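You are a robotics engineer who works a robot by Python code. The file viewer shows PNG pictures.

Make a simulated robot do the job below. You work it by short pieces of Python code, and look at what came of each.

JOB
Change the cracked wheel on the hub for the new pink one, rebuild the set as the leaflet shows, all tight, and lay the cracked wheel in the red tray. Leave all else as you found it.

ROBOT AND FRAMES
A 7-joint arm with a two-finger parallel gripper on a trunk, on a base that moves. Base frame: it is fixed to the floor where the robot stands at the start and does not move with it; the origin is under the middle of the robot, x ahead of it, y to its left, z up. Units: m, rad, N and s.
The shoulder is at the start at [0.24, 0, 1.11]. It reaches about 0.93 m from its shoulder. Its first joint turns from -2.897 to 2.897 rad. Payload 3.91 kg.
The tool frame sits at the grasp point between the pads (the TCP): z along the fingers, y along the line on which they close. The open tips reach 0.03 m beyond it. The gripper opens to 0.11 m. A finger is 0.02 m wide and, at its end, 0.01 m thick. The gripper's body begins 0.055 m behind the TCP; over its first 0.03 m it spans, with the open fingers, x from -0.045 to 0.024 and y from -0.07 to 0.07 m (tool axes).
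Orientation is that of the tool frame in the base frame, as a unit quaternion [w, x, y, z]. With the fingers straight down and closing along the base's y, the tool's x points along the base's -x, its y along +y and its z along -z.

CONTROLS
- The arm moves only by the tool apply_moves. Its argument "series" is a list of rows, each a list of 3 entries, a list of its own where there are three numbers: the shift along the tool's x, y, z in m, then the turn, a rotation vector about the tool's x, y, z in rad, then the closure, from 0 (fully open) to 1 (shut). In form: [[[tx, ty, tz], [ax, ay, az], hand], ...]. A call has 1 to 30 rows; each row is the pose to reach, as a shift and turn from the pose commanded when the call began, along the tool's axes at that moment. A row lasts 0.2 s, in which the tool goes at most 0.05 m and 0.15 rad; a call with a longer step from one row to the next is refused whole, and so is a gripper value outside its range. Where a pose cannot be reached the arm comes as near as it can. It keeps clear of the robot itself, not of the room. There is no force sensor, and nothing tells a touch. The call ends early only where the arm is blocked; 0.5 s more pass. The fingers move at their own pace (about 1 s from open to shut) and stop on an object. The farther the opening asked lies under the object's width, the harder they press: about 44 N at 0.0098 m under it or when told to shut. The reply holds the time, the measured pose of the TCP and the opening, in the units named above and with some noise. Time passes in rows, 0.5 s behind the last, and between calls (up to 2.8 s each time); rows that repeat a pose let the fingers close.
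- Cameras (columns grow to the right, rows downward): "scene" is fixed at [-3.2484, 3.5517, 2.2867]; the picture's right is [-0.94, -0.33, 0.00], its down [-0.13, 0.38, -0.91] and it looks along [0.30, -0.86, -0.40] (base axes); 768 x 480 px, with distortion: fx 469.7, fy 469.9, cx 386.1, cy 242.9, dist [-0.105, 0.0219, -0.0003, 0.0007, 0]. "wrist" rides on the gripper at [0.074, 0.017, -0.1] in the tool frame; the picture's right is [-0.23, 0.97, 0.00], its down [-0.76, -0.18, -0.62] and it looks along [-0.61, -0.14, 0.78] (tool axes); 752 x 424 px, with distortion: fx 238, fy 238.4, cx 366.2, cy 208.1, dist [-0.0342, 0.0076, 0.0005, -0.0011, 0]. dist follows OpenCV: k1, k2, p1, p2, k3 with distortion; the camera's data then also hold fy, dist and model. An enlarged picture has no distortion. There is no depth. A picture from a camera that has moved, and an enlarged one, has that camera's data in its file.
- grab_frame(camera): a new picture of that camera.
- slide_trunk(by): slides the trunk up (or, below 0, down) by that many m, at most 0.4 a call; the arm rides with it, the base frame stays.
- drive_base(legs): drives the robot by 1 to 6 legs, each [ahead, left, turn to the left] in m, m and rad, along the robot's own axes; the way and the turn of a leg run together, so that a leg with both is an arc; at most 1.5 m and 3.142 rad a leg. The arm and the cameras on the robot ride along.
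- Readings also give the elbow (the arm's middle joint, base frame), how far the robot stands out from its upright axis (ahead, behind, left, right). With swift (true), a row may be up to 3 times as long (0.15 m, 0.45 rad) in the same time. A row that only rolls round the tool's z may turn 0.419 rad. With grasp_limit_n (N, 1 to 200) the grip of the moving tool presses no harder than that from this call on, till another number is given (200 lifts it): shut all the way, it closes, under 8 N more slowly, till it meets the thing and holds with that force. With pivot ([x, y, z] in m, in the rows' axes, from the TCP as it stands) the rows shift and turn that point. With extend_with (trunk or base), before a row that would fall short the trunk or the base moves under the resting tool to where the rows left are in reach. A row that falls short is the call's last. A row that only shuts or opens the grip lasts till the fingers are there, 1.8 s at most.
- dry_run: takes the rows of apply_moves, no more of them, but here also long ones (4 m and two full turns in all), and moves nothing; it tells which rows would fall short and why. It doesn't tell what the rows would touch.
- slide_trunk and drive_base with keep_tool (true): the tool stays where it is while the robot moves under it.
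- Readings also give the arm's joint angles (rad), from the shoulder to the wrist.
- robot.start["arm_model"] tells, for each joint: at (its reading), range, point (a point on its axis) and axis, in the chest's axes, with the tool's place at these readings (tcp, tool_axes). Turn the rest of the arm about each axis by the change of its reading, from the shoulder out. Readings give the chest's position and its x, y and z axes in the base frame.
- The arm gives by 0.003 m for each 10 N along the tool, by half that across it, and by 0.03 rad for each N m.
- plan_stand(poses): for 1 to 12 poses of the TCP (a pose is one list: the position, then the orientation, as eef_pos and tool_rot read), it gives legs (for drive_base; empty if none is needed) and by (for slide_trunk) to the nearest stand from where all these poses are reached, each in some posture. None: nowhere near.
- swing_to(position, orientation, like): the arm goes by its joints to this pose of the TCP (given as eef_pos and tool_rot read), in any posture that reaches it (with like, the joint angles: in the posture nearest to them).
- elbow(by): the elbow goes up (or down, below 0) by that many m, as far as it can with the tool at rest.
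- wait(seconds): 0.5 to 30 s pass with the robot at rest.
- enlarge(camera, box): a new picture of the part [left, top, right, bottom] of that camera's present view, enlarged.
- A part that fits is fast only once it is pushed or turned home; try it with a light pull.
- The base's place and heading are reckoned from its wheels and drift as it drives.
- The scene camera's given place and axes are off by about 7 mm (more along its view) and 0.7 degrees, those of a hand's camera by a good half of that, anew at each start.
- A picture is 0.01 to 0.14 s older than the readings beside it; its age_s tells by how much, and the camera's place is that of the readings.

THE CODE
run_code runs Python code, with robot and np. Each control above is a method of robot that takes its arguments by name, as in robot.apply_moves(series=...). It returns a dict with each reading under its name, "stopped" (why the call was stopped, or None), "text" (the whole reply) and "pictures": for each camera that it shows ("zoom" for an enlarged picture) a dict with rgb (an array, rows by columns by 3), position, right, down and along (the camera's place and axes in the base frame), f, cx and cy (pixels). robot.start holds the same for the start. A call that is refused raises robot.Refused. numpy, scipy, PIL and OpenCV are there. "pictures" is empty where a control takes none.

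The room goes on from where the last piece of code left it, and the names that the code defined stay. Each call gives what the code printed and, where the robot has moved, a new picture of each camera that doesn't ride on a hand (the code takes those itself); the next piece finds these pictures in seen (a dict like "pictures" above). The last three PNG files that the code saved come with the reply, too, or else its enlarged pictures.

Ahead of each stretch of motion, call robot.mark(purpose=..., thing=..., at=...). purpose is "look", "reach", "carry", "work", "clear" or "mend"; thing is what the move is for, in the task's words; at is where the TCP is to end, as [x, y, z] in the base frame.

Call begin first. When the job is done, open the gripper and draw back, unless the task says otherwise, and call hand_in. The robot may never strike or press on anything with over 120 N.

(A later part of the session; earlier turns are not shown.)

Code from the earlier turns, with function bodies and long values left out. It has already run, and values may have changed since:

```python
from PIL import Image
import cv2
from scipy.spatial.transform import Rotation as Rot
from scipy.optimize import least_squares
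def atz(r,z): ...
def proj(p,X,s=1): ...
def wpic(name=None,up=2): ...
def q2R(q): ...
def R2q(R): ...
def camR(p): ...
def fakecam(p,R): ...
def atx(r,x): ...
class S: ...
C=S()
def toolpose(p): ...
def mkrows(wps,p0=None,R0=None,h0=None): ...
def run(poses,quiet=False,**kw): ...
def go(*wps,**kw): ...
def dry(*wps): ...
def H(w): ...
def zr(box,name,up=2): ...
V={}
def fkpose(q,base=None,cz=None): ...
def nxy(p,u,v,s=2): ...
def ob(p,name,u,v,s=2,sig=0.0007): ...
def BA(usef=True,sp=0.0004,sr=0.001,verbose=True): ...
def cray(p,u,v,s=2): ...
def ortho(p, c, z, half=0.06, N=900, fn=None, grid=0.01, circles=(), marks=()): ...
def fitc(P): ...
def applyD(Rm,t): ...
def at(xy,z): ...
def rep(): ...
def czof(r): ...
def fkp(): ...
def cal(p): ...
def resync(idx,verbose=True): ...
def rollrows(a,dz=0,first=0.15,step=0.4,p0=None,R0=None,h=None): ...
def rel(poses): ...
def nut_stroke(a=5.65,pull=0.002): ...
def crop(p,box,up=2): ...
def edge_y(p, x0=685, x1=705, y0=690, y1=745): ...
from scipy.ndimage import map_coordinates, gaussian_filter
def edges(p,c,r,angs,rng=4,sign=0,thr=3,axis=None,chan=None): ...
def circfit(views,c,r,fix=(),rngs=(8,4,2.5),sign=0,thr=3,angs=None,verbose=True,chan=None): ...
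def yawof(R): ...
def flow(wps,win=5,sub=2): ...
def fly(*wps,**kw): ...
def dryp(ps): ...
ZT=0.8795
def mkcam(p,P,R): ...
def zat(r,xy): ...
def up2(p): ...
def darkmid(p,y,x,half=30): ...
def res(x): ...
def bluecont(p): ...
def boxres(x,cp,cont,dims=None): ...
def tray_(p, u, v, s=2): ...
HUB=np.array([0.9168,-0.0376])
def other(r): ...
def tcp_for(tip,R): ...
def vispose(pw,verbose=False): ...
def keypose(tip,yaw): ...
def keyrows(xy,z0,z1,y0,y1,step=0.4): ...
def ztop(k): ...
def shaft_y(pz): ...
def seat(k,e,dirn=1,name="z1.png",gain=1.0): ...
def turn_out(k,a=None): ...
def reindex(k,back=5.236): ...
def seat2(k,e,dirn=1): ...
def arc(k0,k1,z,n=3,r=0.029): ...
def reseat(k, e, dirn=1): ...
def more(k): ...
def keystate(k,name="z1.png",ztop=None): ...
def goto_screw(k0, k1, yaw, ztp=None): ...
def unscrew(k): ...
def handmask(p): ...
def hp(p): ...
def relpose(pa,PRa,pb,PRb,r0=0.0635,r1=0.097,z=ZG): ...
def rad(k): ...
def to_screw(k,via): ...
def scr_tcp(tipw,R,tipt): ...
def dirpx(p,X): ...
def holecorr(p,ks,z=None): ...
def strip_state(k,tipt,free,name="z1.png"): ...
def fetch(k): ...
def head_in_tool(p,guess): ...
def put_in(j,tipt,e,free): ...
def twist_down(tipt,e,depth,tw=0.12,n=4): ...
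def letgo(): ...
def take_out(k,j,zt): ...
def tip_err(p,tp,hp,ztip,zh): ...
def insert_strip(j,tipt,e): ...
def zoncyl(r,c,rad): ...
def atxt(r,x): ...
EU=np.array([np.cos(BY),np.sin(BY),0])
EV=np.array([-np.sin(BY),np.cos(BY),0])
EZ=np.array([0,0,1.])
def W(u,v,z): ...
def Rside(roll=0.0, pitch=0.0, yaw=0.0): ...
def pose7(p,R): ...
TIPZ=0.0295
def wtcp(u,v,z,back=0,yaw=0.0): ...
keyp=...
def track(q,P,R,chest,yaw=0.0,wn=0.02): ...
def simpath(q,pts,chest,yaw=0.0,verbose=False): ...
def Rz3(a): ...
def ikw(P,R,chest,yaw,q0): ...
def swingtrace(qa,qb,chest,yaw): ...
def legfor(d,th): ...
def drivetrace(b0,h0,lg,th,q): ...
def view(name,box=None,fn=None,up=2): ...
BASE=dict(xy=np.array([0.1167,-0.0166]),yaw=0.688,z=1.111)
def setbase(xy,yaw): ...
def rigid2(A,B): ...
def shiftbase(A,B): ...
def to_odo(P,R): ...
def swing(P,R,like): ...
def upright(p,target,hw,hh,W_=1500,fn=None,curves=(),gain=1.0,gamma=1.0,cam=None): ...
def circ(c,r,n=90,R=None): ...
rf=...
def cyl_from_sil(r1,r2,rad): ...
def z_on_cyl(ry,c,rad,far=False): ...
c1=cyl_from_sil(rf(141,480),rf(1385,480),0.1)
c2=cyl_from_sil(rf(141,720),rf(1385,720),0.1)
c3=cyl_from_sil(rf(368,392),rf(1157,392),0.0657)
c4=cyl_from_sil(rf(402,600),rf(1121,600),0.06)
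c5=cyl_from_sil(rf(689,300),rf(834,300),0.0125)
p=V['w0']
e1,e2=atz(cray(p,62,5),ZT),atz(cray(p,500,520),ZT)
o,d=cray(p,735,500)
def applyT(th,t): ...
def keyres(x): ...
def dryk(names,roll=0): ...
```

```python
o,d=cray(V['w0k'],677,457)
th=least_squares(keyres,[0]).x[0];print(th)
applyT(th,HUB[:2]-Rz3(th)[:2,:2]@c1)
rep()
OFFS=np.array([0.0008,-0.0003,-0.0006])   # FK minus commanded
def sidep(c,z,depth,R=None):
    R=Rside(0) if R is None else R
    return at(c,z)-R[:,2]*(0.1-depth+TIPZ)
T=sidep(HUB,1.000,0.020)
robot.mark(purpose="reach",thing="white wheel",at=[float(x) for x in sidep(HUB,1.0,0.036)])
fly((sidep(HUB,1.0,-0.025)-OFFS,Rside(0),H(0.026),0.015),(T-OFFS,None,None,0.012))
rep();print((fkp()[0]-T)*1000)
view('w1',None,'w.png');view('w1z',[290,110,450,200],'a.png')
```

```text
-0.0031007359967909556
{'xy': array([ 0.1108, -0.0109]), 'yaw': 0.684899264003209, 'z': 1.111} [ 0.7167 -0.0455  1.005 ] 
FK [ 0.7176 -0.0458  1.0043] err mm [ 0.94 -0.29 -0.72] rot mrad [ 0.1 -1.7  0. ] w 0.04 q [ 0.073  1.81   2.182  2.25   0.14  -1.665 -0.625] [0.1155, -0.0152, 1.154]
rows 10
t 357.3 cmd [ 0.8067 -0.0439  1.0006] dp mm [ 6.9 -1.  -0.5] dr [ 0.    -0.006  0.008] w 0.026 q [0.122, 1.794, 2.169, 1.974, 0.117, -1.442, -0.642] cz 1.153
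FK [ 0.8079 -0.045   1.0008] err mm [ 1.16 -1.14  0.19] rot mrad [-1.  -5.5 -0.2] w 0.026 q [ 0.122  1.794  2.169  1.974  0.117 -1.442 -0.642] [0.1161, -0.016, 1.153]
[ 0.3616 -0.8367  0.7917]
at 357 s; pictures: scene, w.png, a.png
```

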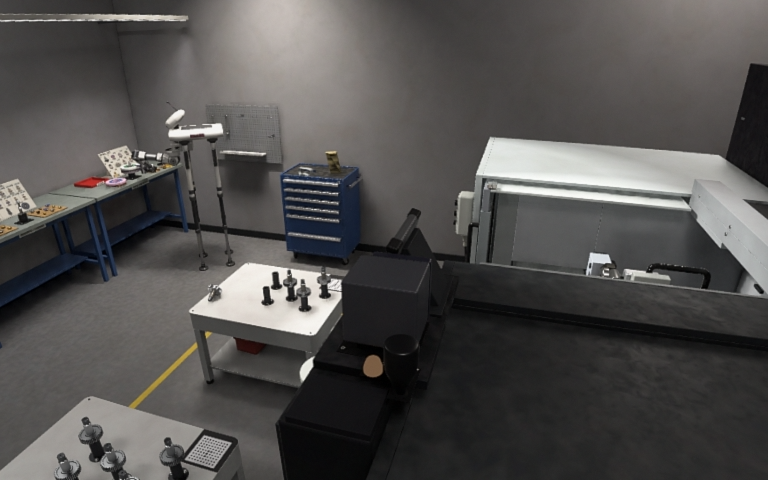

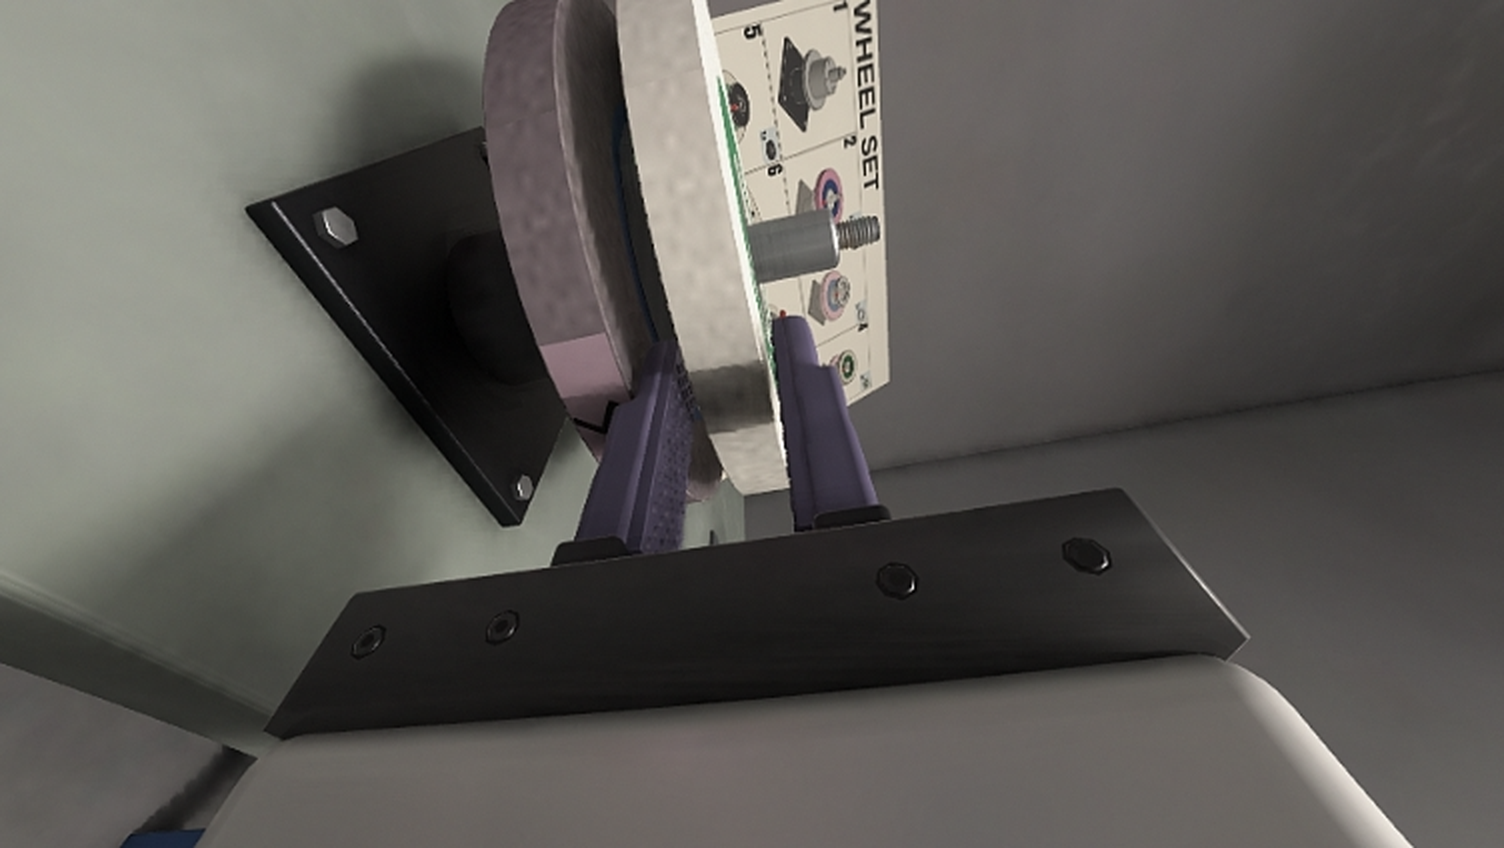

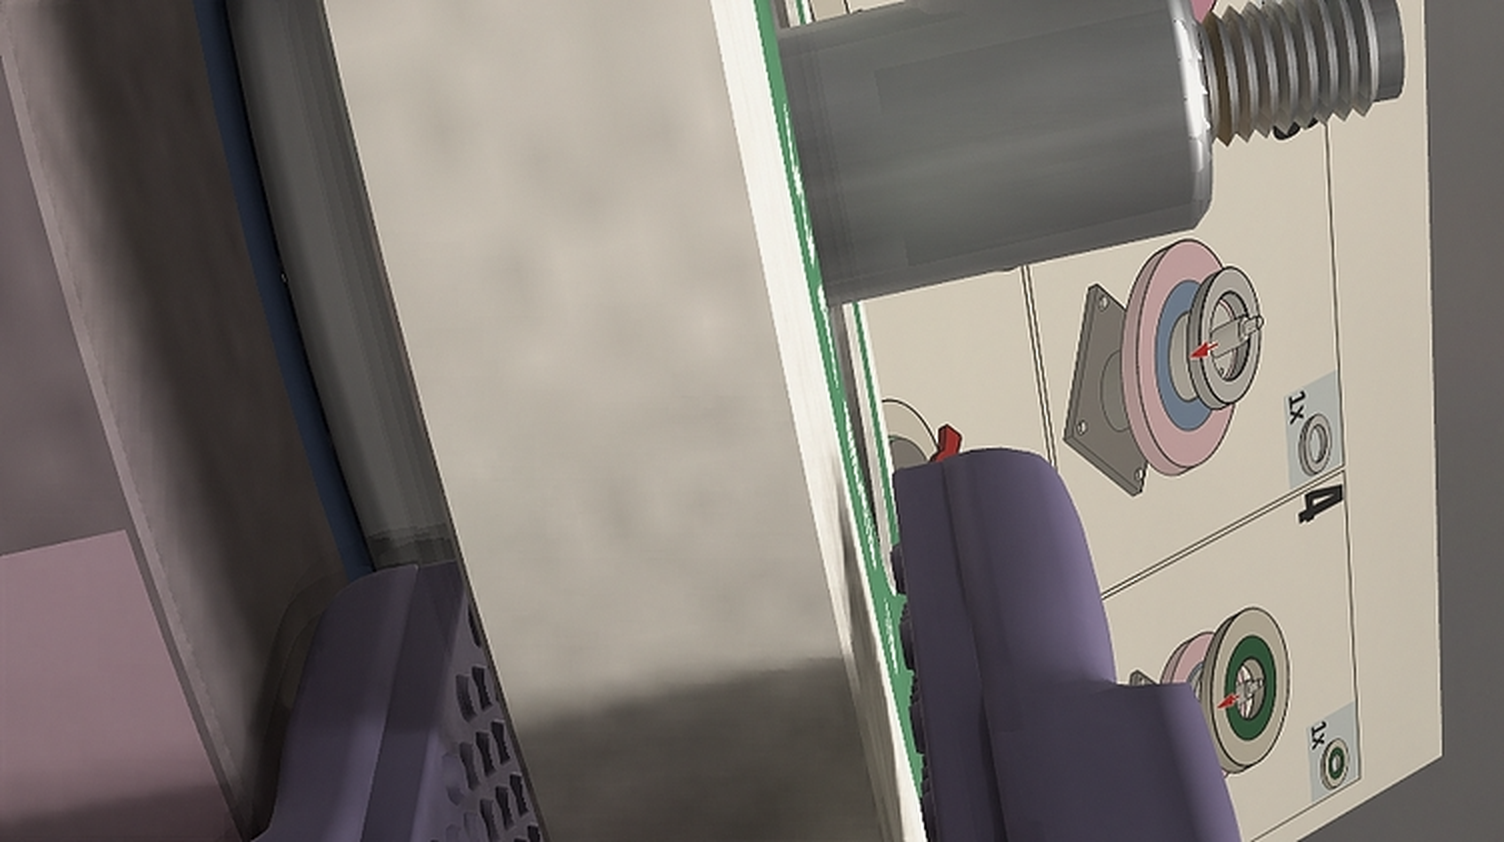

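```python
def toolplane(p,x0,zr,yr,k=15000,fn=None,gamma=0.6,lines=()):
    c=mkcam(p,np.zeros(3),np.eye(3));Wd=int((zr[1]-zr[0])*k);Hh=int((yr[1]-yr[0])*k)
    Z,Y=np.meshgrid(zr[1]-np.arange(Wd)/k,yr[1]-np.arange(Hh)/k)
    uv=proj(c,np.stack([np.full(Z.size,x0),Y.ravel(),Z.ravel()],1)).astype(np.float32).reshape(Hh,Wd,2)
    im=cv2.remap(np.ascontiguousarray(p['rgb']),uv[...,0],uv[...,1],cv2.INTER_CUBIC);im=((im/255.)**gamma*255).astype(np.uint8)
    for z in np.arange(np.ceil(zr[0]/0.005),zr[1]/0.005)*0.005:
        cv2.putText(im,"%d"%round(z*1000),(int((zr[1]-z)*k)-8,12),0,0.4,(0,255,255))
        for y in np.arange(np.ceil(yr[0]/0.005),yr[1]/0.005)*0.005: cv2.circle(im,(int((zr[1]-z)*k),int((yr[1]-y)*k)),1,(0,255,255),-1)
    for y in np.arange(np.ceil(yr[0]/0.005),yr[1]/0.005)*0.005: cv2.putText(im,"%d"%round(y*1000),(2,int((yr[1]-y)*k)),0,0.4,(0,255,255))
    if fn:Image.fromarray(im).save(fn)
view('w1f',[250,140,460,290]);toolplane(V['w1f'],0.01,(-0.055,0.04),(-0.036,0.036),k=14000,fn='a.png')
view('w1y',[220,0,480,260]);rf=upright(V['w1y'],at(HUB,0.99),0.13,0.085,fn='b.png',gamma=0.7,curves=[circ(at(HUB,z),0.1) for z in(1.0094,0.9904,0.9734,0.9545)]+[circ(at(HUB,0.9743),0.06),circ(at(HUB,1.044),0.0123,24),circ(at(HUB,1.063),0.005,12)])
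```

```text
at 357 s; pictures: a.png, b.png
```

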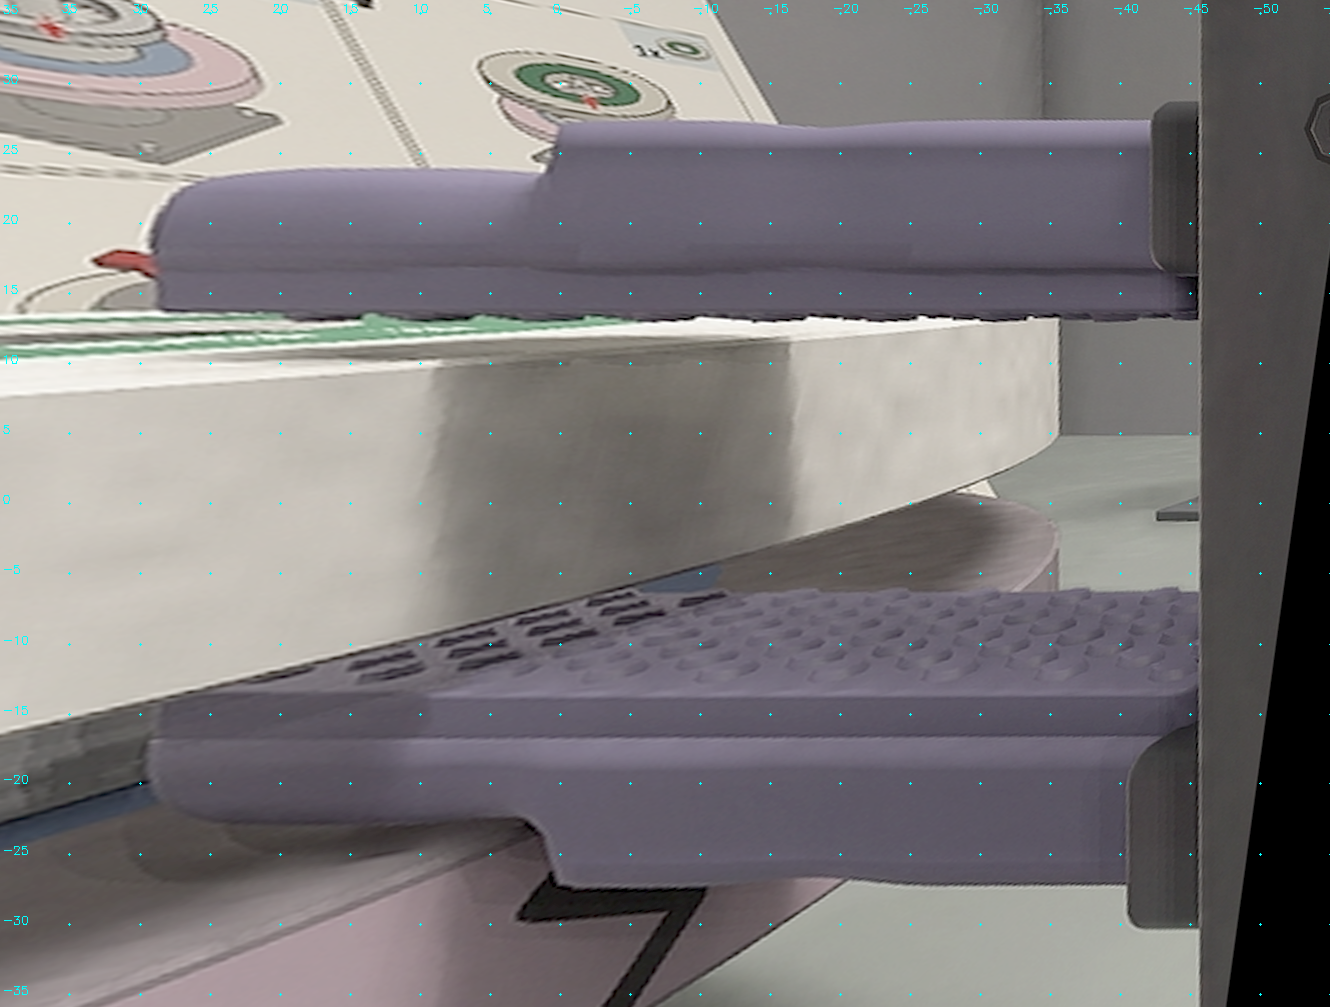

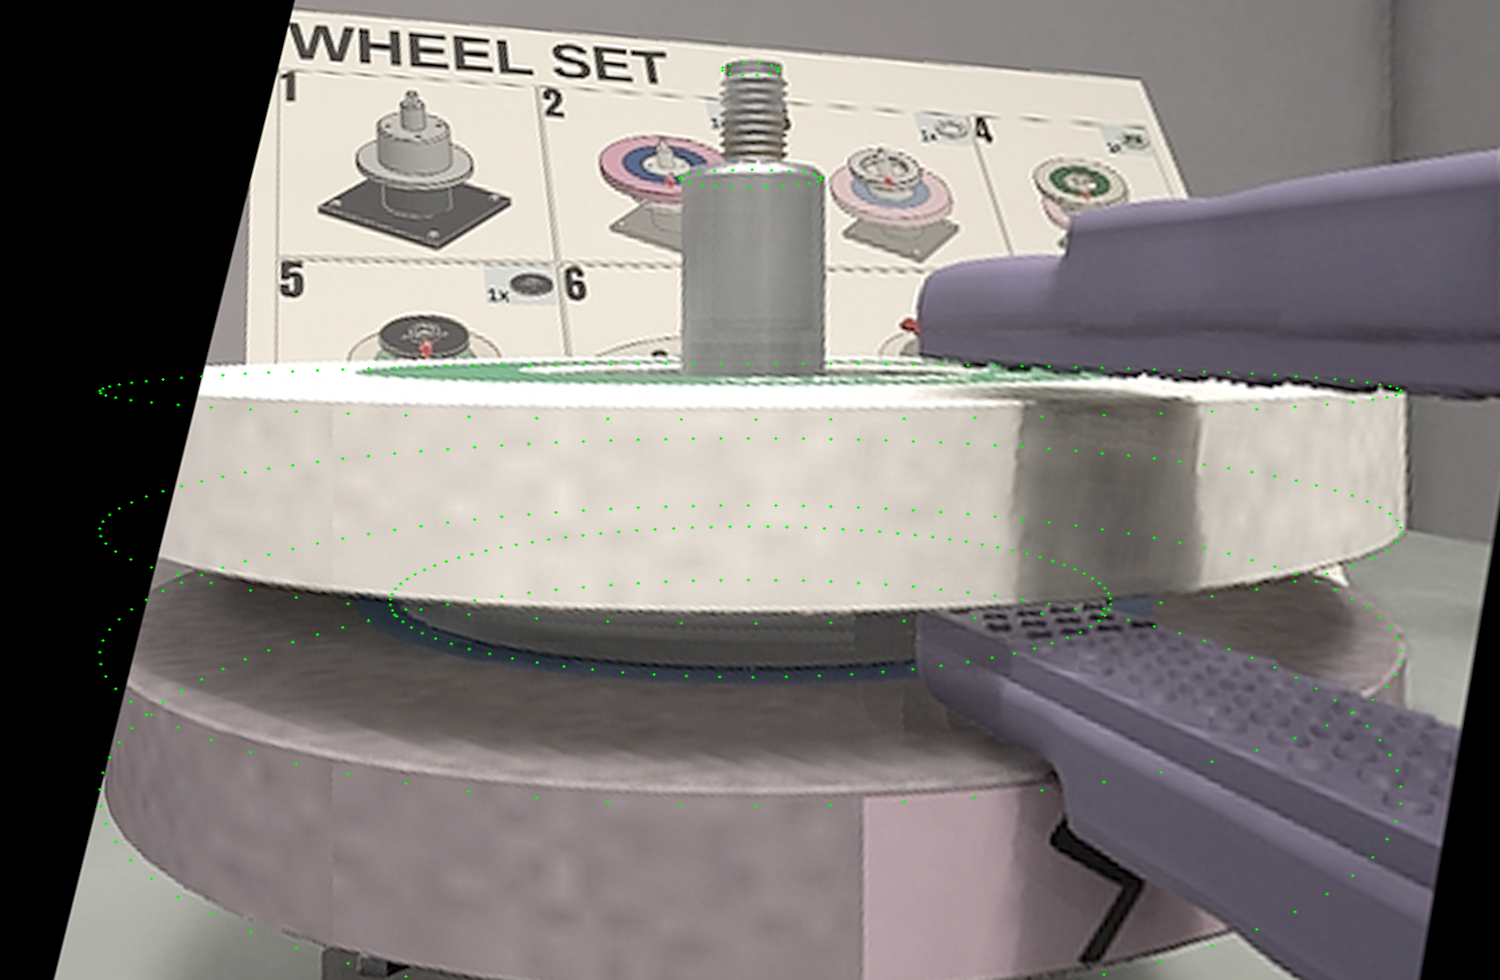

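```python
def gimg(p):
    if 'g' not in p: p['g']=gaussian_filter(p['rgb'].astype(float),(0.8,0.8,0))
    return p['g']
def findedge(g,x,n,rng,sign,thr):
    s=np.arange(-rng,rng+0.01,0.25);uv=x+s[:,None]*n
    if uv.min()<2 or uv[:,0].max()>g.shape[1]-3 or uv[:,1].max()>g.shape[0]-3:return None
    prof=np.stack([map_coordinates(g[...,k],[uv[:,1],uv[:,0]],order=1) for k in range(3)],1)
    d=prof[4:]-prof[:-4];s=s[2:-2];m=np.linalg.norm(d,axis=1)/1.73 if sign==0 else sign*d.mean(1)
    i=np.argmax(m)
    if m[i]<thr or i in(0,len(m)-1):return None
    lo,hi=max(i-3,0),min(i+4,len(m));w=np.clip(m[lo:hi]-0.5*m[i],0,None);return x+n*(s[lo:hi]*w).sum()/w.sum()
def featpts(x,R0,cam,F):
    """x: centre(3), tilt(2) ; F: ('arc',r,z,a0,a1,sign) angles from the direction to the camera (ccw about the axis); ('sil',r,z0,z1,side,sign)"""
    R=R0@Rot.from_rotvec([x[3],x[4],0]).as_matrix();o=R.T@(cam['position']-x[:3]);ac=np.arctan2(o[1],o[0]);out=[]
    for f in F:
        if f[0]=='arc':
            a=ac+np.radians(np.linspace(f[3],f[4],max(4,int(abs(f[4]-f[3])/2))));P=np.c_[f[1]*np.cos(a),f[1]*np.sin(a),f[2]+0*a];T=np.c_[-np.sin(a),np.cos(a),0*a];N=np.tile([0,0,1.],(len(a),1))
        else:
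            a=ac+f[4]*np.arccos(f[1]/np.hypot(*o[:2]));z=np.linspace(f[2],f[3],12);P=np.c_[f[1]*np.cos(a)+0*z,f[1]*np.sin(a)+0*z,z];T=np.tile([0,0,1.],(12,1));N=np.tile([np.cos(a),np.sin(a),0],(12,1))
        out.append(np.c_[P@R.T+x[:3],T@R.T,N@R.T,np.full(len(P),f[5])])
    return np.vstack(out)
def fitobj(p,cam,x0,R0,F,free=(0,1,2,3,4),rngs=(10,5,3),thr=2.5,fn=None,verbose=True):
    g=gimg(p);x=np.array(x0,float);free=list(free)
    for rng in rngs:
        A=featpts(x,R0,cam,F);u=proj(cam,A[:,:3]);t=proj(cam,A[:,:3]+1e-4*A[:,3:6])-u;n=np.c_[t[:,1],-t[:,0]];n/=np.linalg.norm(n,axis=1)[:,None]
        n*=np.sign((n*(proj(cam,A[:,:3]+1e-4*A[:,6:9])-u)).sum(1))[:,None]
        E=[findedge(g,u[i],n[i],rng,A[i,9],thr) for i in range(len(u))];ok=np.array([e is not None for e in E]);E=np.array([e for e in E if e is not None])
        def res(y):
            xx=x.copy();xx[free]=y;return ((proj(cam,featpts(xx,R0,cam,F)[ok,:3])-E)*n[ok]).sum(1)
        s=least_squares(res,x[free],loss='cauchy',f_scale=0.5,x_scale=np.array([1e-3]*3+[1e-2]*2)[free]);x[free]=s.x
    if verbose:print("obj mm",(x[:3]*1000).round(2),"tilt mrad",(x[3:]*1000).round(1),"n",ok.sum(),"/",len(ok),"med",np.median(np.abs(s.fun)).round(2))
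    if fn:
        im=cv2.resize(np.ascontiguousarray(p['rgb']),None,fx=2,fy=2,interpolation=cv2.INTER_CUBIC)
        for a in proj(cam,featpts(x,R0,cam,F)[:,:3],2):cv2.circle(im,(int(a[0]*16),int(a[1]*16)),24,(0,255,0),-1,cv2.LINE_AA,4)
        for a in (E+0.5)*2-0.5:cv2.circle(im,(int(a[0]*16),int(a[1]*16)),14,(255,0,0),-1,cv2.LINE_AA,4)
        Image.fromarray(im).save(fn)
    return x
# object frame in the tool frame for roll 0: x=ahead(tool z), y=left(tool x), z=up(tool y); tilt[0]=roll (left side up +), tilt[1]=pitch (nose down +)
ROT0=np.array([[0,1,0],[0,0,1],[1,0,0.]])
def tcam(p): return mkcam(p,np.zeros(3),np.eye(3))
FW=[('arc',0.1,0.0095,-45,8,1),('arc',0.1,-0.0095,-45,8,1),('arc',0.1,-0.0095,36,52,1),('sil',0.1,-0.006,0.006,1,0)]
FC=[('arc',0.1,0.0095,-45,0,0),('arc',0.1,-0.0095,-45,0,0),('sil',0.0123,0.052,0.076,1,0),('sil',0.0123,0.052,0.076,-1,0),('sil',0.06,0.0115,0.013,-1,0)][:4]
p=V['w1y'];fitobj(p,tcam(p),[0,0,0.1095,0,0],ROT0,FW,fn='a.png');fitobj(p,tcam(p),[0,-0.036,0.1095,0,0],ROT0,FC,fn='b.png')
OFFS=np.array([0.0011,-0.0008,-0.0006])
T=sidep(HUB,1.000,0.036)
run([(C.p+EU*0.001,C.R,H(0.0215)),(C.p+EU*0.003,C.R,H(0.0215)),(C.p+EU*0.006,C.R,H(0.0215)),(C.p+EU*0.011,C.R,H(0.0215)),(T-OFFS,C.R,H(0.0215))]);rep()
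p=view('w2',[220,0,480,260]);fitobj(p,tcam(p),[0,0,0.0935,0,0],ROT0,FW);view('w2f',[250,140,460,290]);toolplane(V['w2f'],0.01,(-0.055,0.04),(-0.036,0.036),k=14000,fn='c.png')
```

```text
obj mm [  0.54  -0.14 108.86] tilt mrad [1.2 3.4] n 66 / 72 med 0.1
obj mm [  0.7  -34.05 107.75] tilt mrad [ -7.1 -10.1] n 66 / 68 med 0.09
t 359.0 cmd [ 0.8224 -0.0424  1.0006] dp mm [ 5.3 -0.8  0.8] dr [ 0.002 -0.006  0.008] w 0.021 q [0.134, 1.792, 2.176, 1.92, 0.115, -1.4, -0.653] cz 1.1545
FK [ 0.8244 -0.0423  1.0006] err mm [1.99 0.1  0.04] rot mrad [-1.2 -5.2  0.3] w 0.021 q [ 0.134  1.792  2.176  1.92   0.115 -1.4   -0.653] [0.1161, -0.0162, 1.1545]
obj mm [-0.25 -0.29 92.47] tilt mrad [0.3 2.7] n 47 / 72 med 0.11
at 359 s; pictures: scene, a.png, b.png, c.png
```

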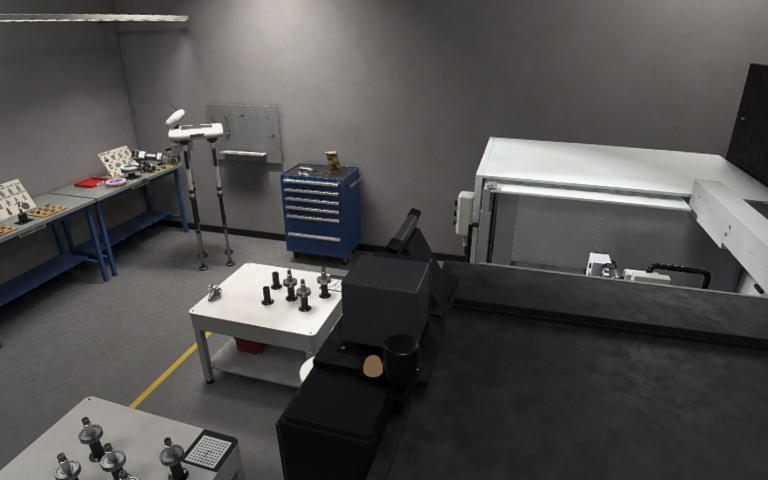

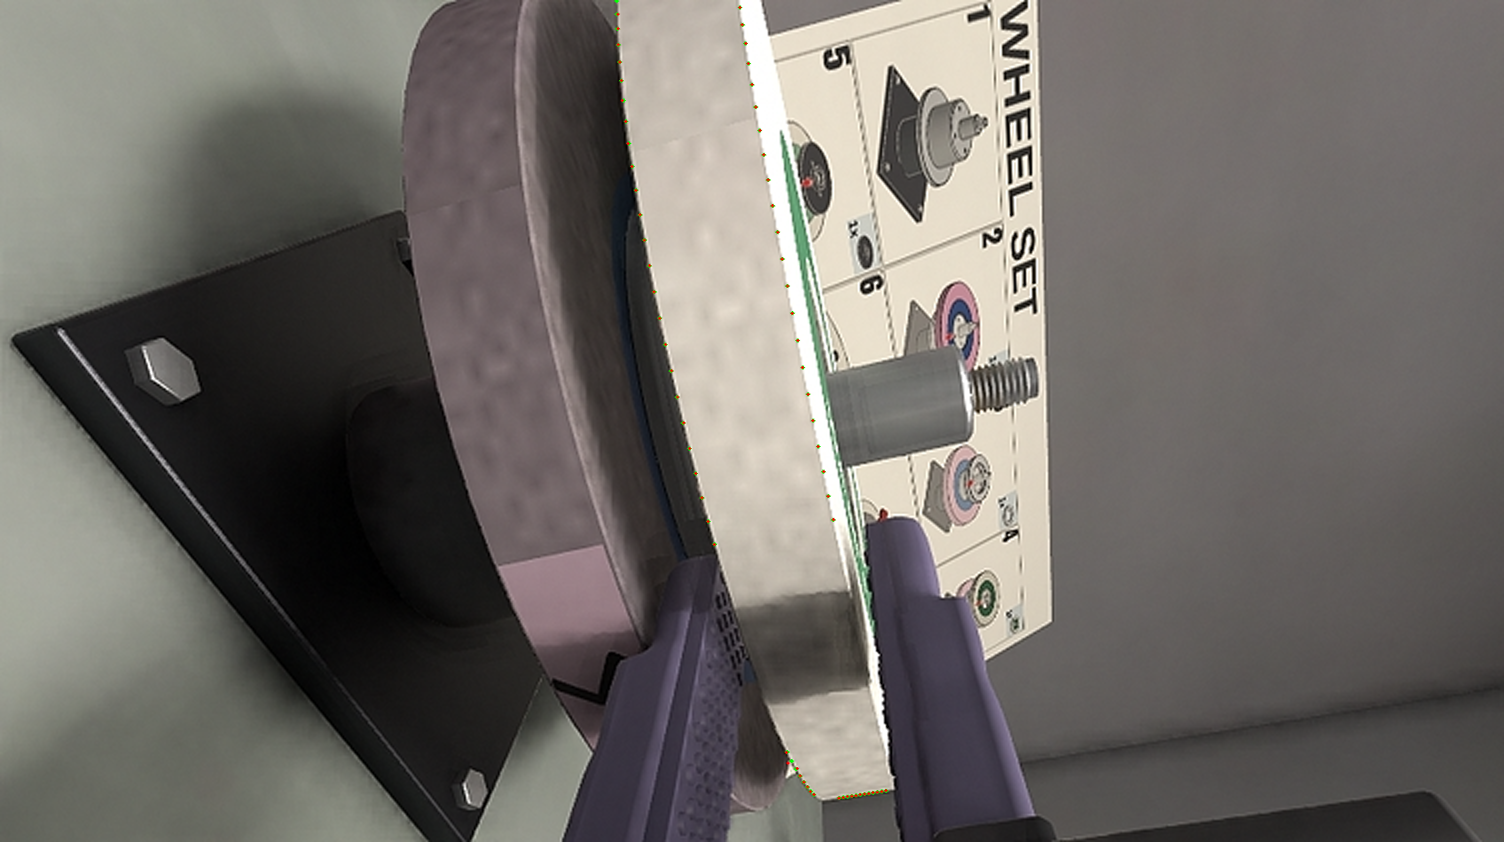

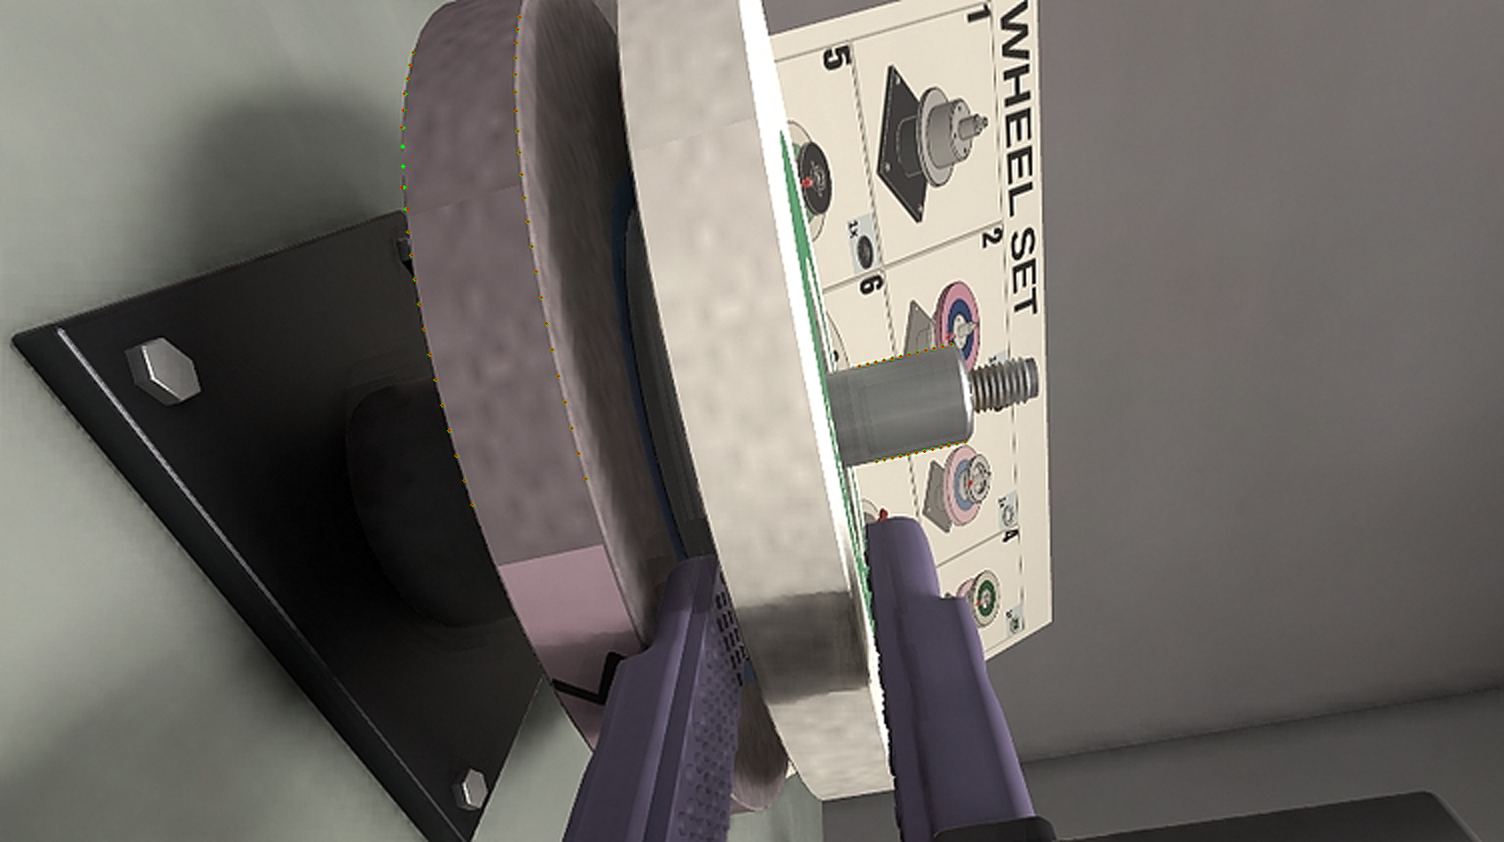

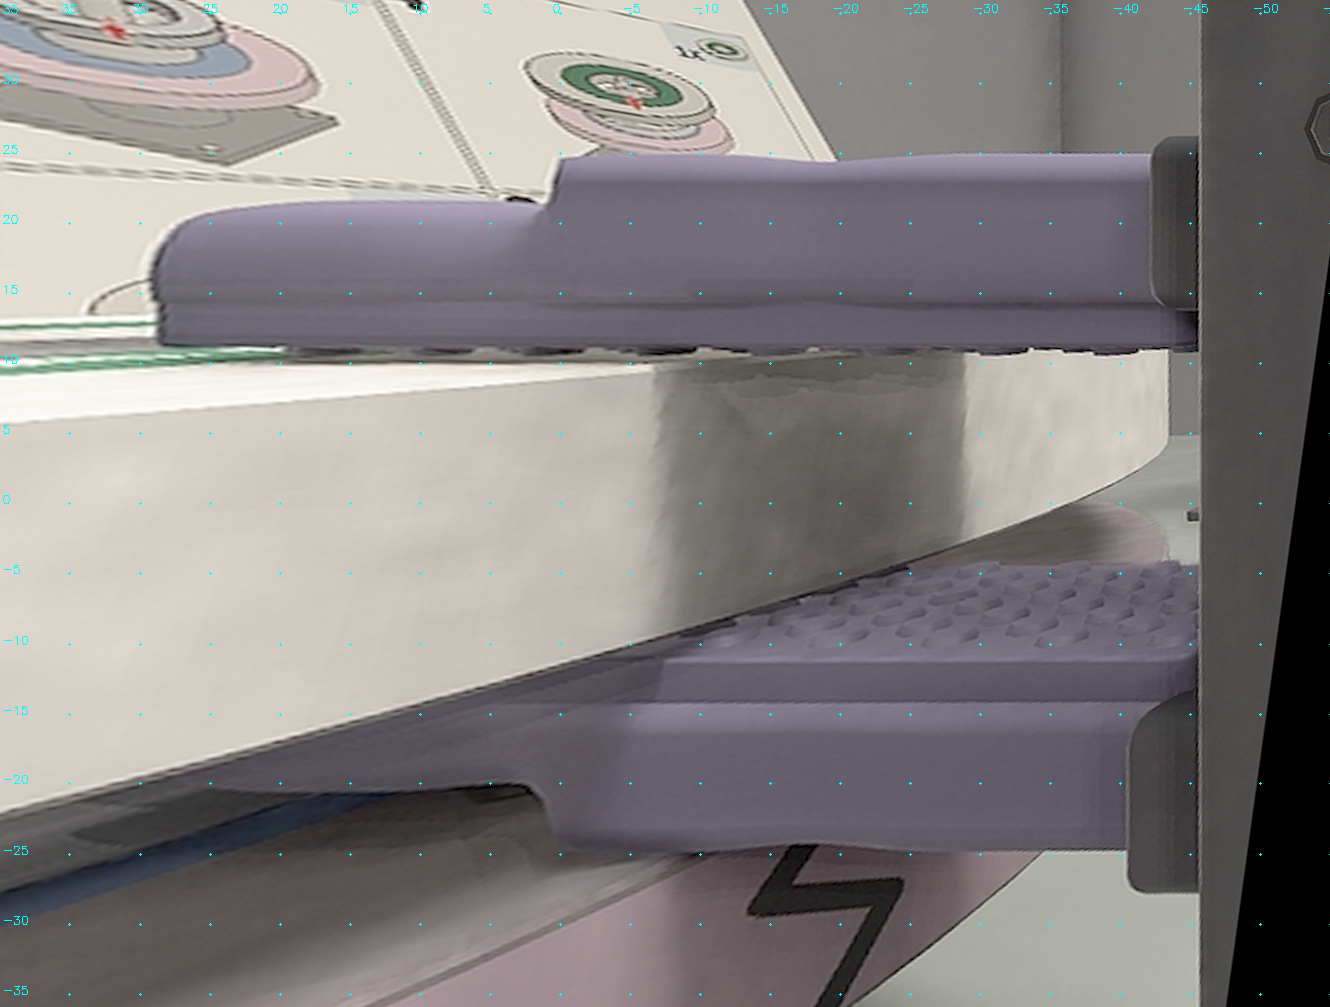

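```python
def pitched(R,a,roll=0.0): return Rot.from_rotvec(-EV*a+EU*roll).as_matrix()@R
def wheelstate(x0=None,F=None,fn=None,box=[220,0,480,260],name='ws'):
    p=view(name,box);x=fitobj(p,tcam(p),WH.x if x0 is None else x0,ROT0,F or FW,fn=fn,rngs=(14,6,3));WH.x=x
    P,R=fkp();c=P+R@x[:3];n=R@ROT0@Rot.from_rotvec([x[3],x[4],0]).as_matrix()[:,2]
    WH.c=c;WH.pitch=n@EU;WH.roll=-n@EV
    print("wheel uvz mm",(np.array([(c-at(HUB,0))@EU,(c-at(HUB,0))@EV,c[2]])*1000).round(2),"nose-down mrad",round(WH.pitch*1000,1),"left-up mrad",round(WH.roll*1000,1))
class WH: pass
WH.x=np.array([0,0,0.0925,0,0.003]);wheelstate()
WH.ref=(WH.c.copy(),WH.pitch,WH.roll);WH.cmd=(C.p.copy(),C.R.copy())
robot.mark(purpose="carry",thing="white wheel",at=[float(x) for x in sidep(W(-0.03,-0.26,0),0.9127,0.037)])
run([(C.p,C.R,1.0)]+[(C.p+EZ*0.003*t,pitched(C.R,0.03*t),1.0) for t in (0.33,0.66,1)]);rep()
wheelstate(fn='a.png')
```

```text
obj mm [-0.23 -0.26 92.47] tilt mrad [0.2 2.5] n 47 / 72 med 0.12
wheel uvz mm [  -0.09    0.65 1000.85] nose-down mrad -2.6 left-up mrad -1.3
t 360.5 cmd [ 0.8224 -0.0424  1.0036] dp mm [ 5.2 -0.8 -2. ] dr [-0.001  0.025  0.007] w 0.0201 q [0.133, 1.792, 2.173, 1.925, 0.115, -1.401, -0.649] cz 1.1541
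FK [ 0.823  -0.0437  1.0008] err mm [ 0.6  -1.33 -2.76] rot mrad [-2.1 25.7 -2.6] w 0.0201 q [ 0.133  1.792  2.173  1.925  0.115 -1.401 -0.649] [0.1164, -0.0156, 1.1541]
obj mm [-0.41 -0.06 92.41] tilt mrad [ 0.1 -0.5] n 47 / 72 med 0.12
wheel uvz mm [  -1.62   -1.14 1001.17] nose-down mrad -4.7 left-up mrad -0.5
at 360 s; pictures: scene, a.png
```

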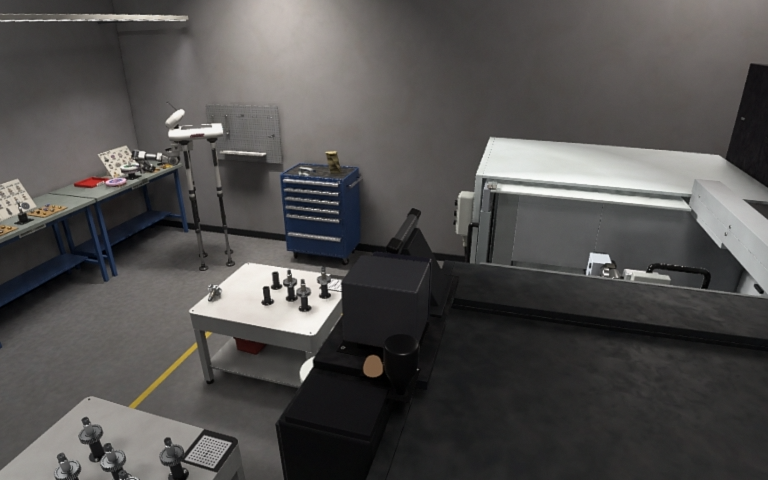

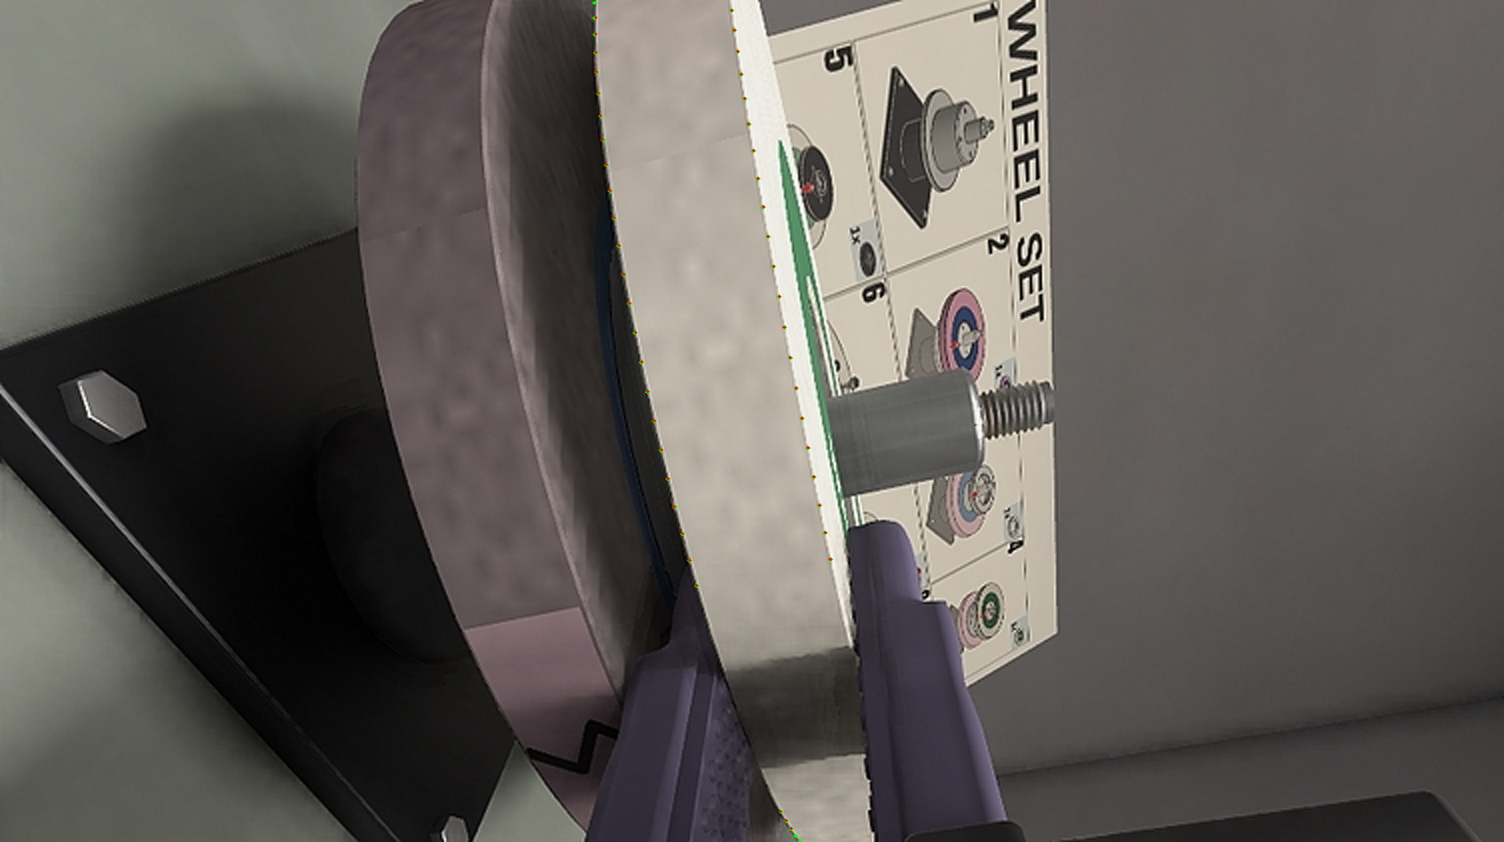

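```python
P0,R0=WH.cmd
WB=[230,20,470,285]
run([(P0+EZ*z,pitched(R0,a),1.0) for z,a in ((0.005,0.032),(0.007,0.033))]);rep()
wheelstate(fn='a.png',box=WB)
p=V['ws'];xc=fitobj(p,tcam(p),[0,-0.036-0.003,0.0925,0,0],ROT0,FC,rngs=(14,6,3))
```

```text
t 361.2 cmd [ 0.8224 -0.0424  1.0076] dp mm [ 6.5 -0.8 -4.2] dr [-0.005  0.042  0.005] w 0.0201 q [0.127, 1.799, 2.166, 1.932, 0.101, -1.393, -0.644] cz 1.154
FK [ 0.8225 -0.0428  1.0027] err mm [ 0.13 -0.44 -4.87] rot mrad [-3.8 39.2 -1.9] w 0.0201 q [ 0.127  1.799  2.166  1.932  0.101 -1.393 -0.644] [0.1169, -0.0157, 1.154]
obj mm [-0.39 -0.27 92.47] tilt mrad [0.9 1.1] n 54 / 72 med 0.12
wheel uvz mm [  -1.97   -0.14 1001.88] nose-down mrad 7.4 left-up mrad -0.5
obj mm [ -0.26 -34.41  92.28] tilt mrad [ -7.1 -23.3] n 60 / 68 med 0.07
at 361 s; pictures: scene, a.png
```

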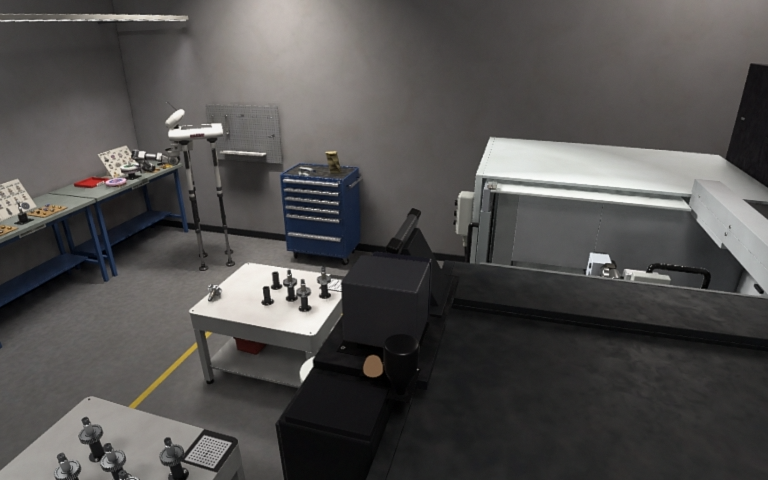

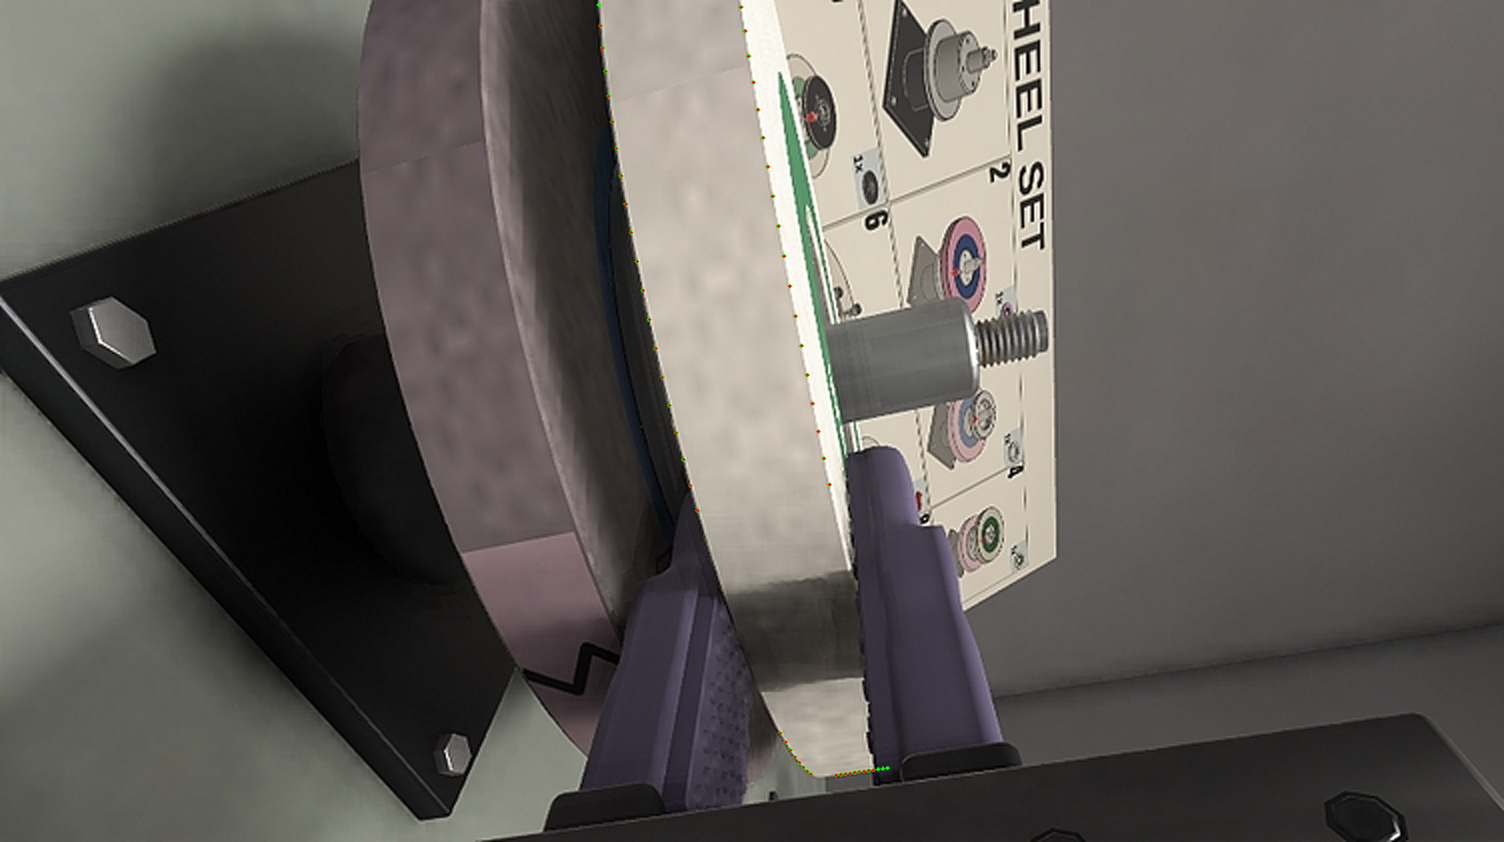

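```python
run([(P0+EZ*z,pitched(R0,a),1.0) for z,a in ((0.008,0.045),(0.010,0.052))]);rep()
wheelstate(box=WB)
p=V['ws'];xc=fitobj(p,tcam(p),[0,-0.036-0.003,0.0925,0,0],ROT0,FC,rngs=(14,6,3),fn='a.png')
```

```text
t 362.1 cmd [ 0.8224 -0.0424  1.0106] dp mm [ 7.4 -0.6 -3.2] dr [-0.005  0.034  0.006] w 0.0201 q [0.127, 1.798, 2.168, 1.929, 0.126, -1.407, -0.648] cz 1.1542
FK [ 0.8233 -0.0423  1.0078] err mm [ 0.89  0.13 -2.77] rot mrad [-1.4 30.2 -2.6] w 0.0201 q [ 0.127  1.798  2.168  1.929  0.126 -1.407 -0.648] [0.1166, -0.0157, 1.1542]
obj mm [-0.54 -0.21 92.58] tilt mrad [0.4 0.3] n 55 / 72 med 0.11
wheel uvz mm [  -1.09    0.15 1009.63] nose-down mrad -21.4 left-up mrad 0.8
obj mm [ -0.25 -42.85  91.3 ] tilt mrad [-5.   9.7] n 61 / 68 med 0.1
at 362 s; pictures: scene, a.png
```

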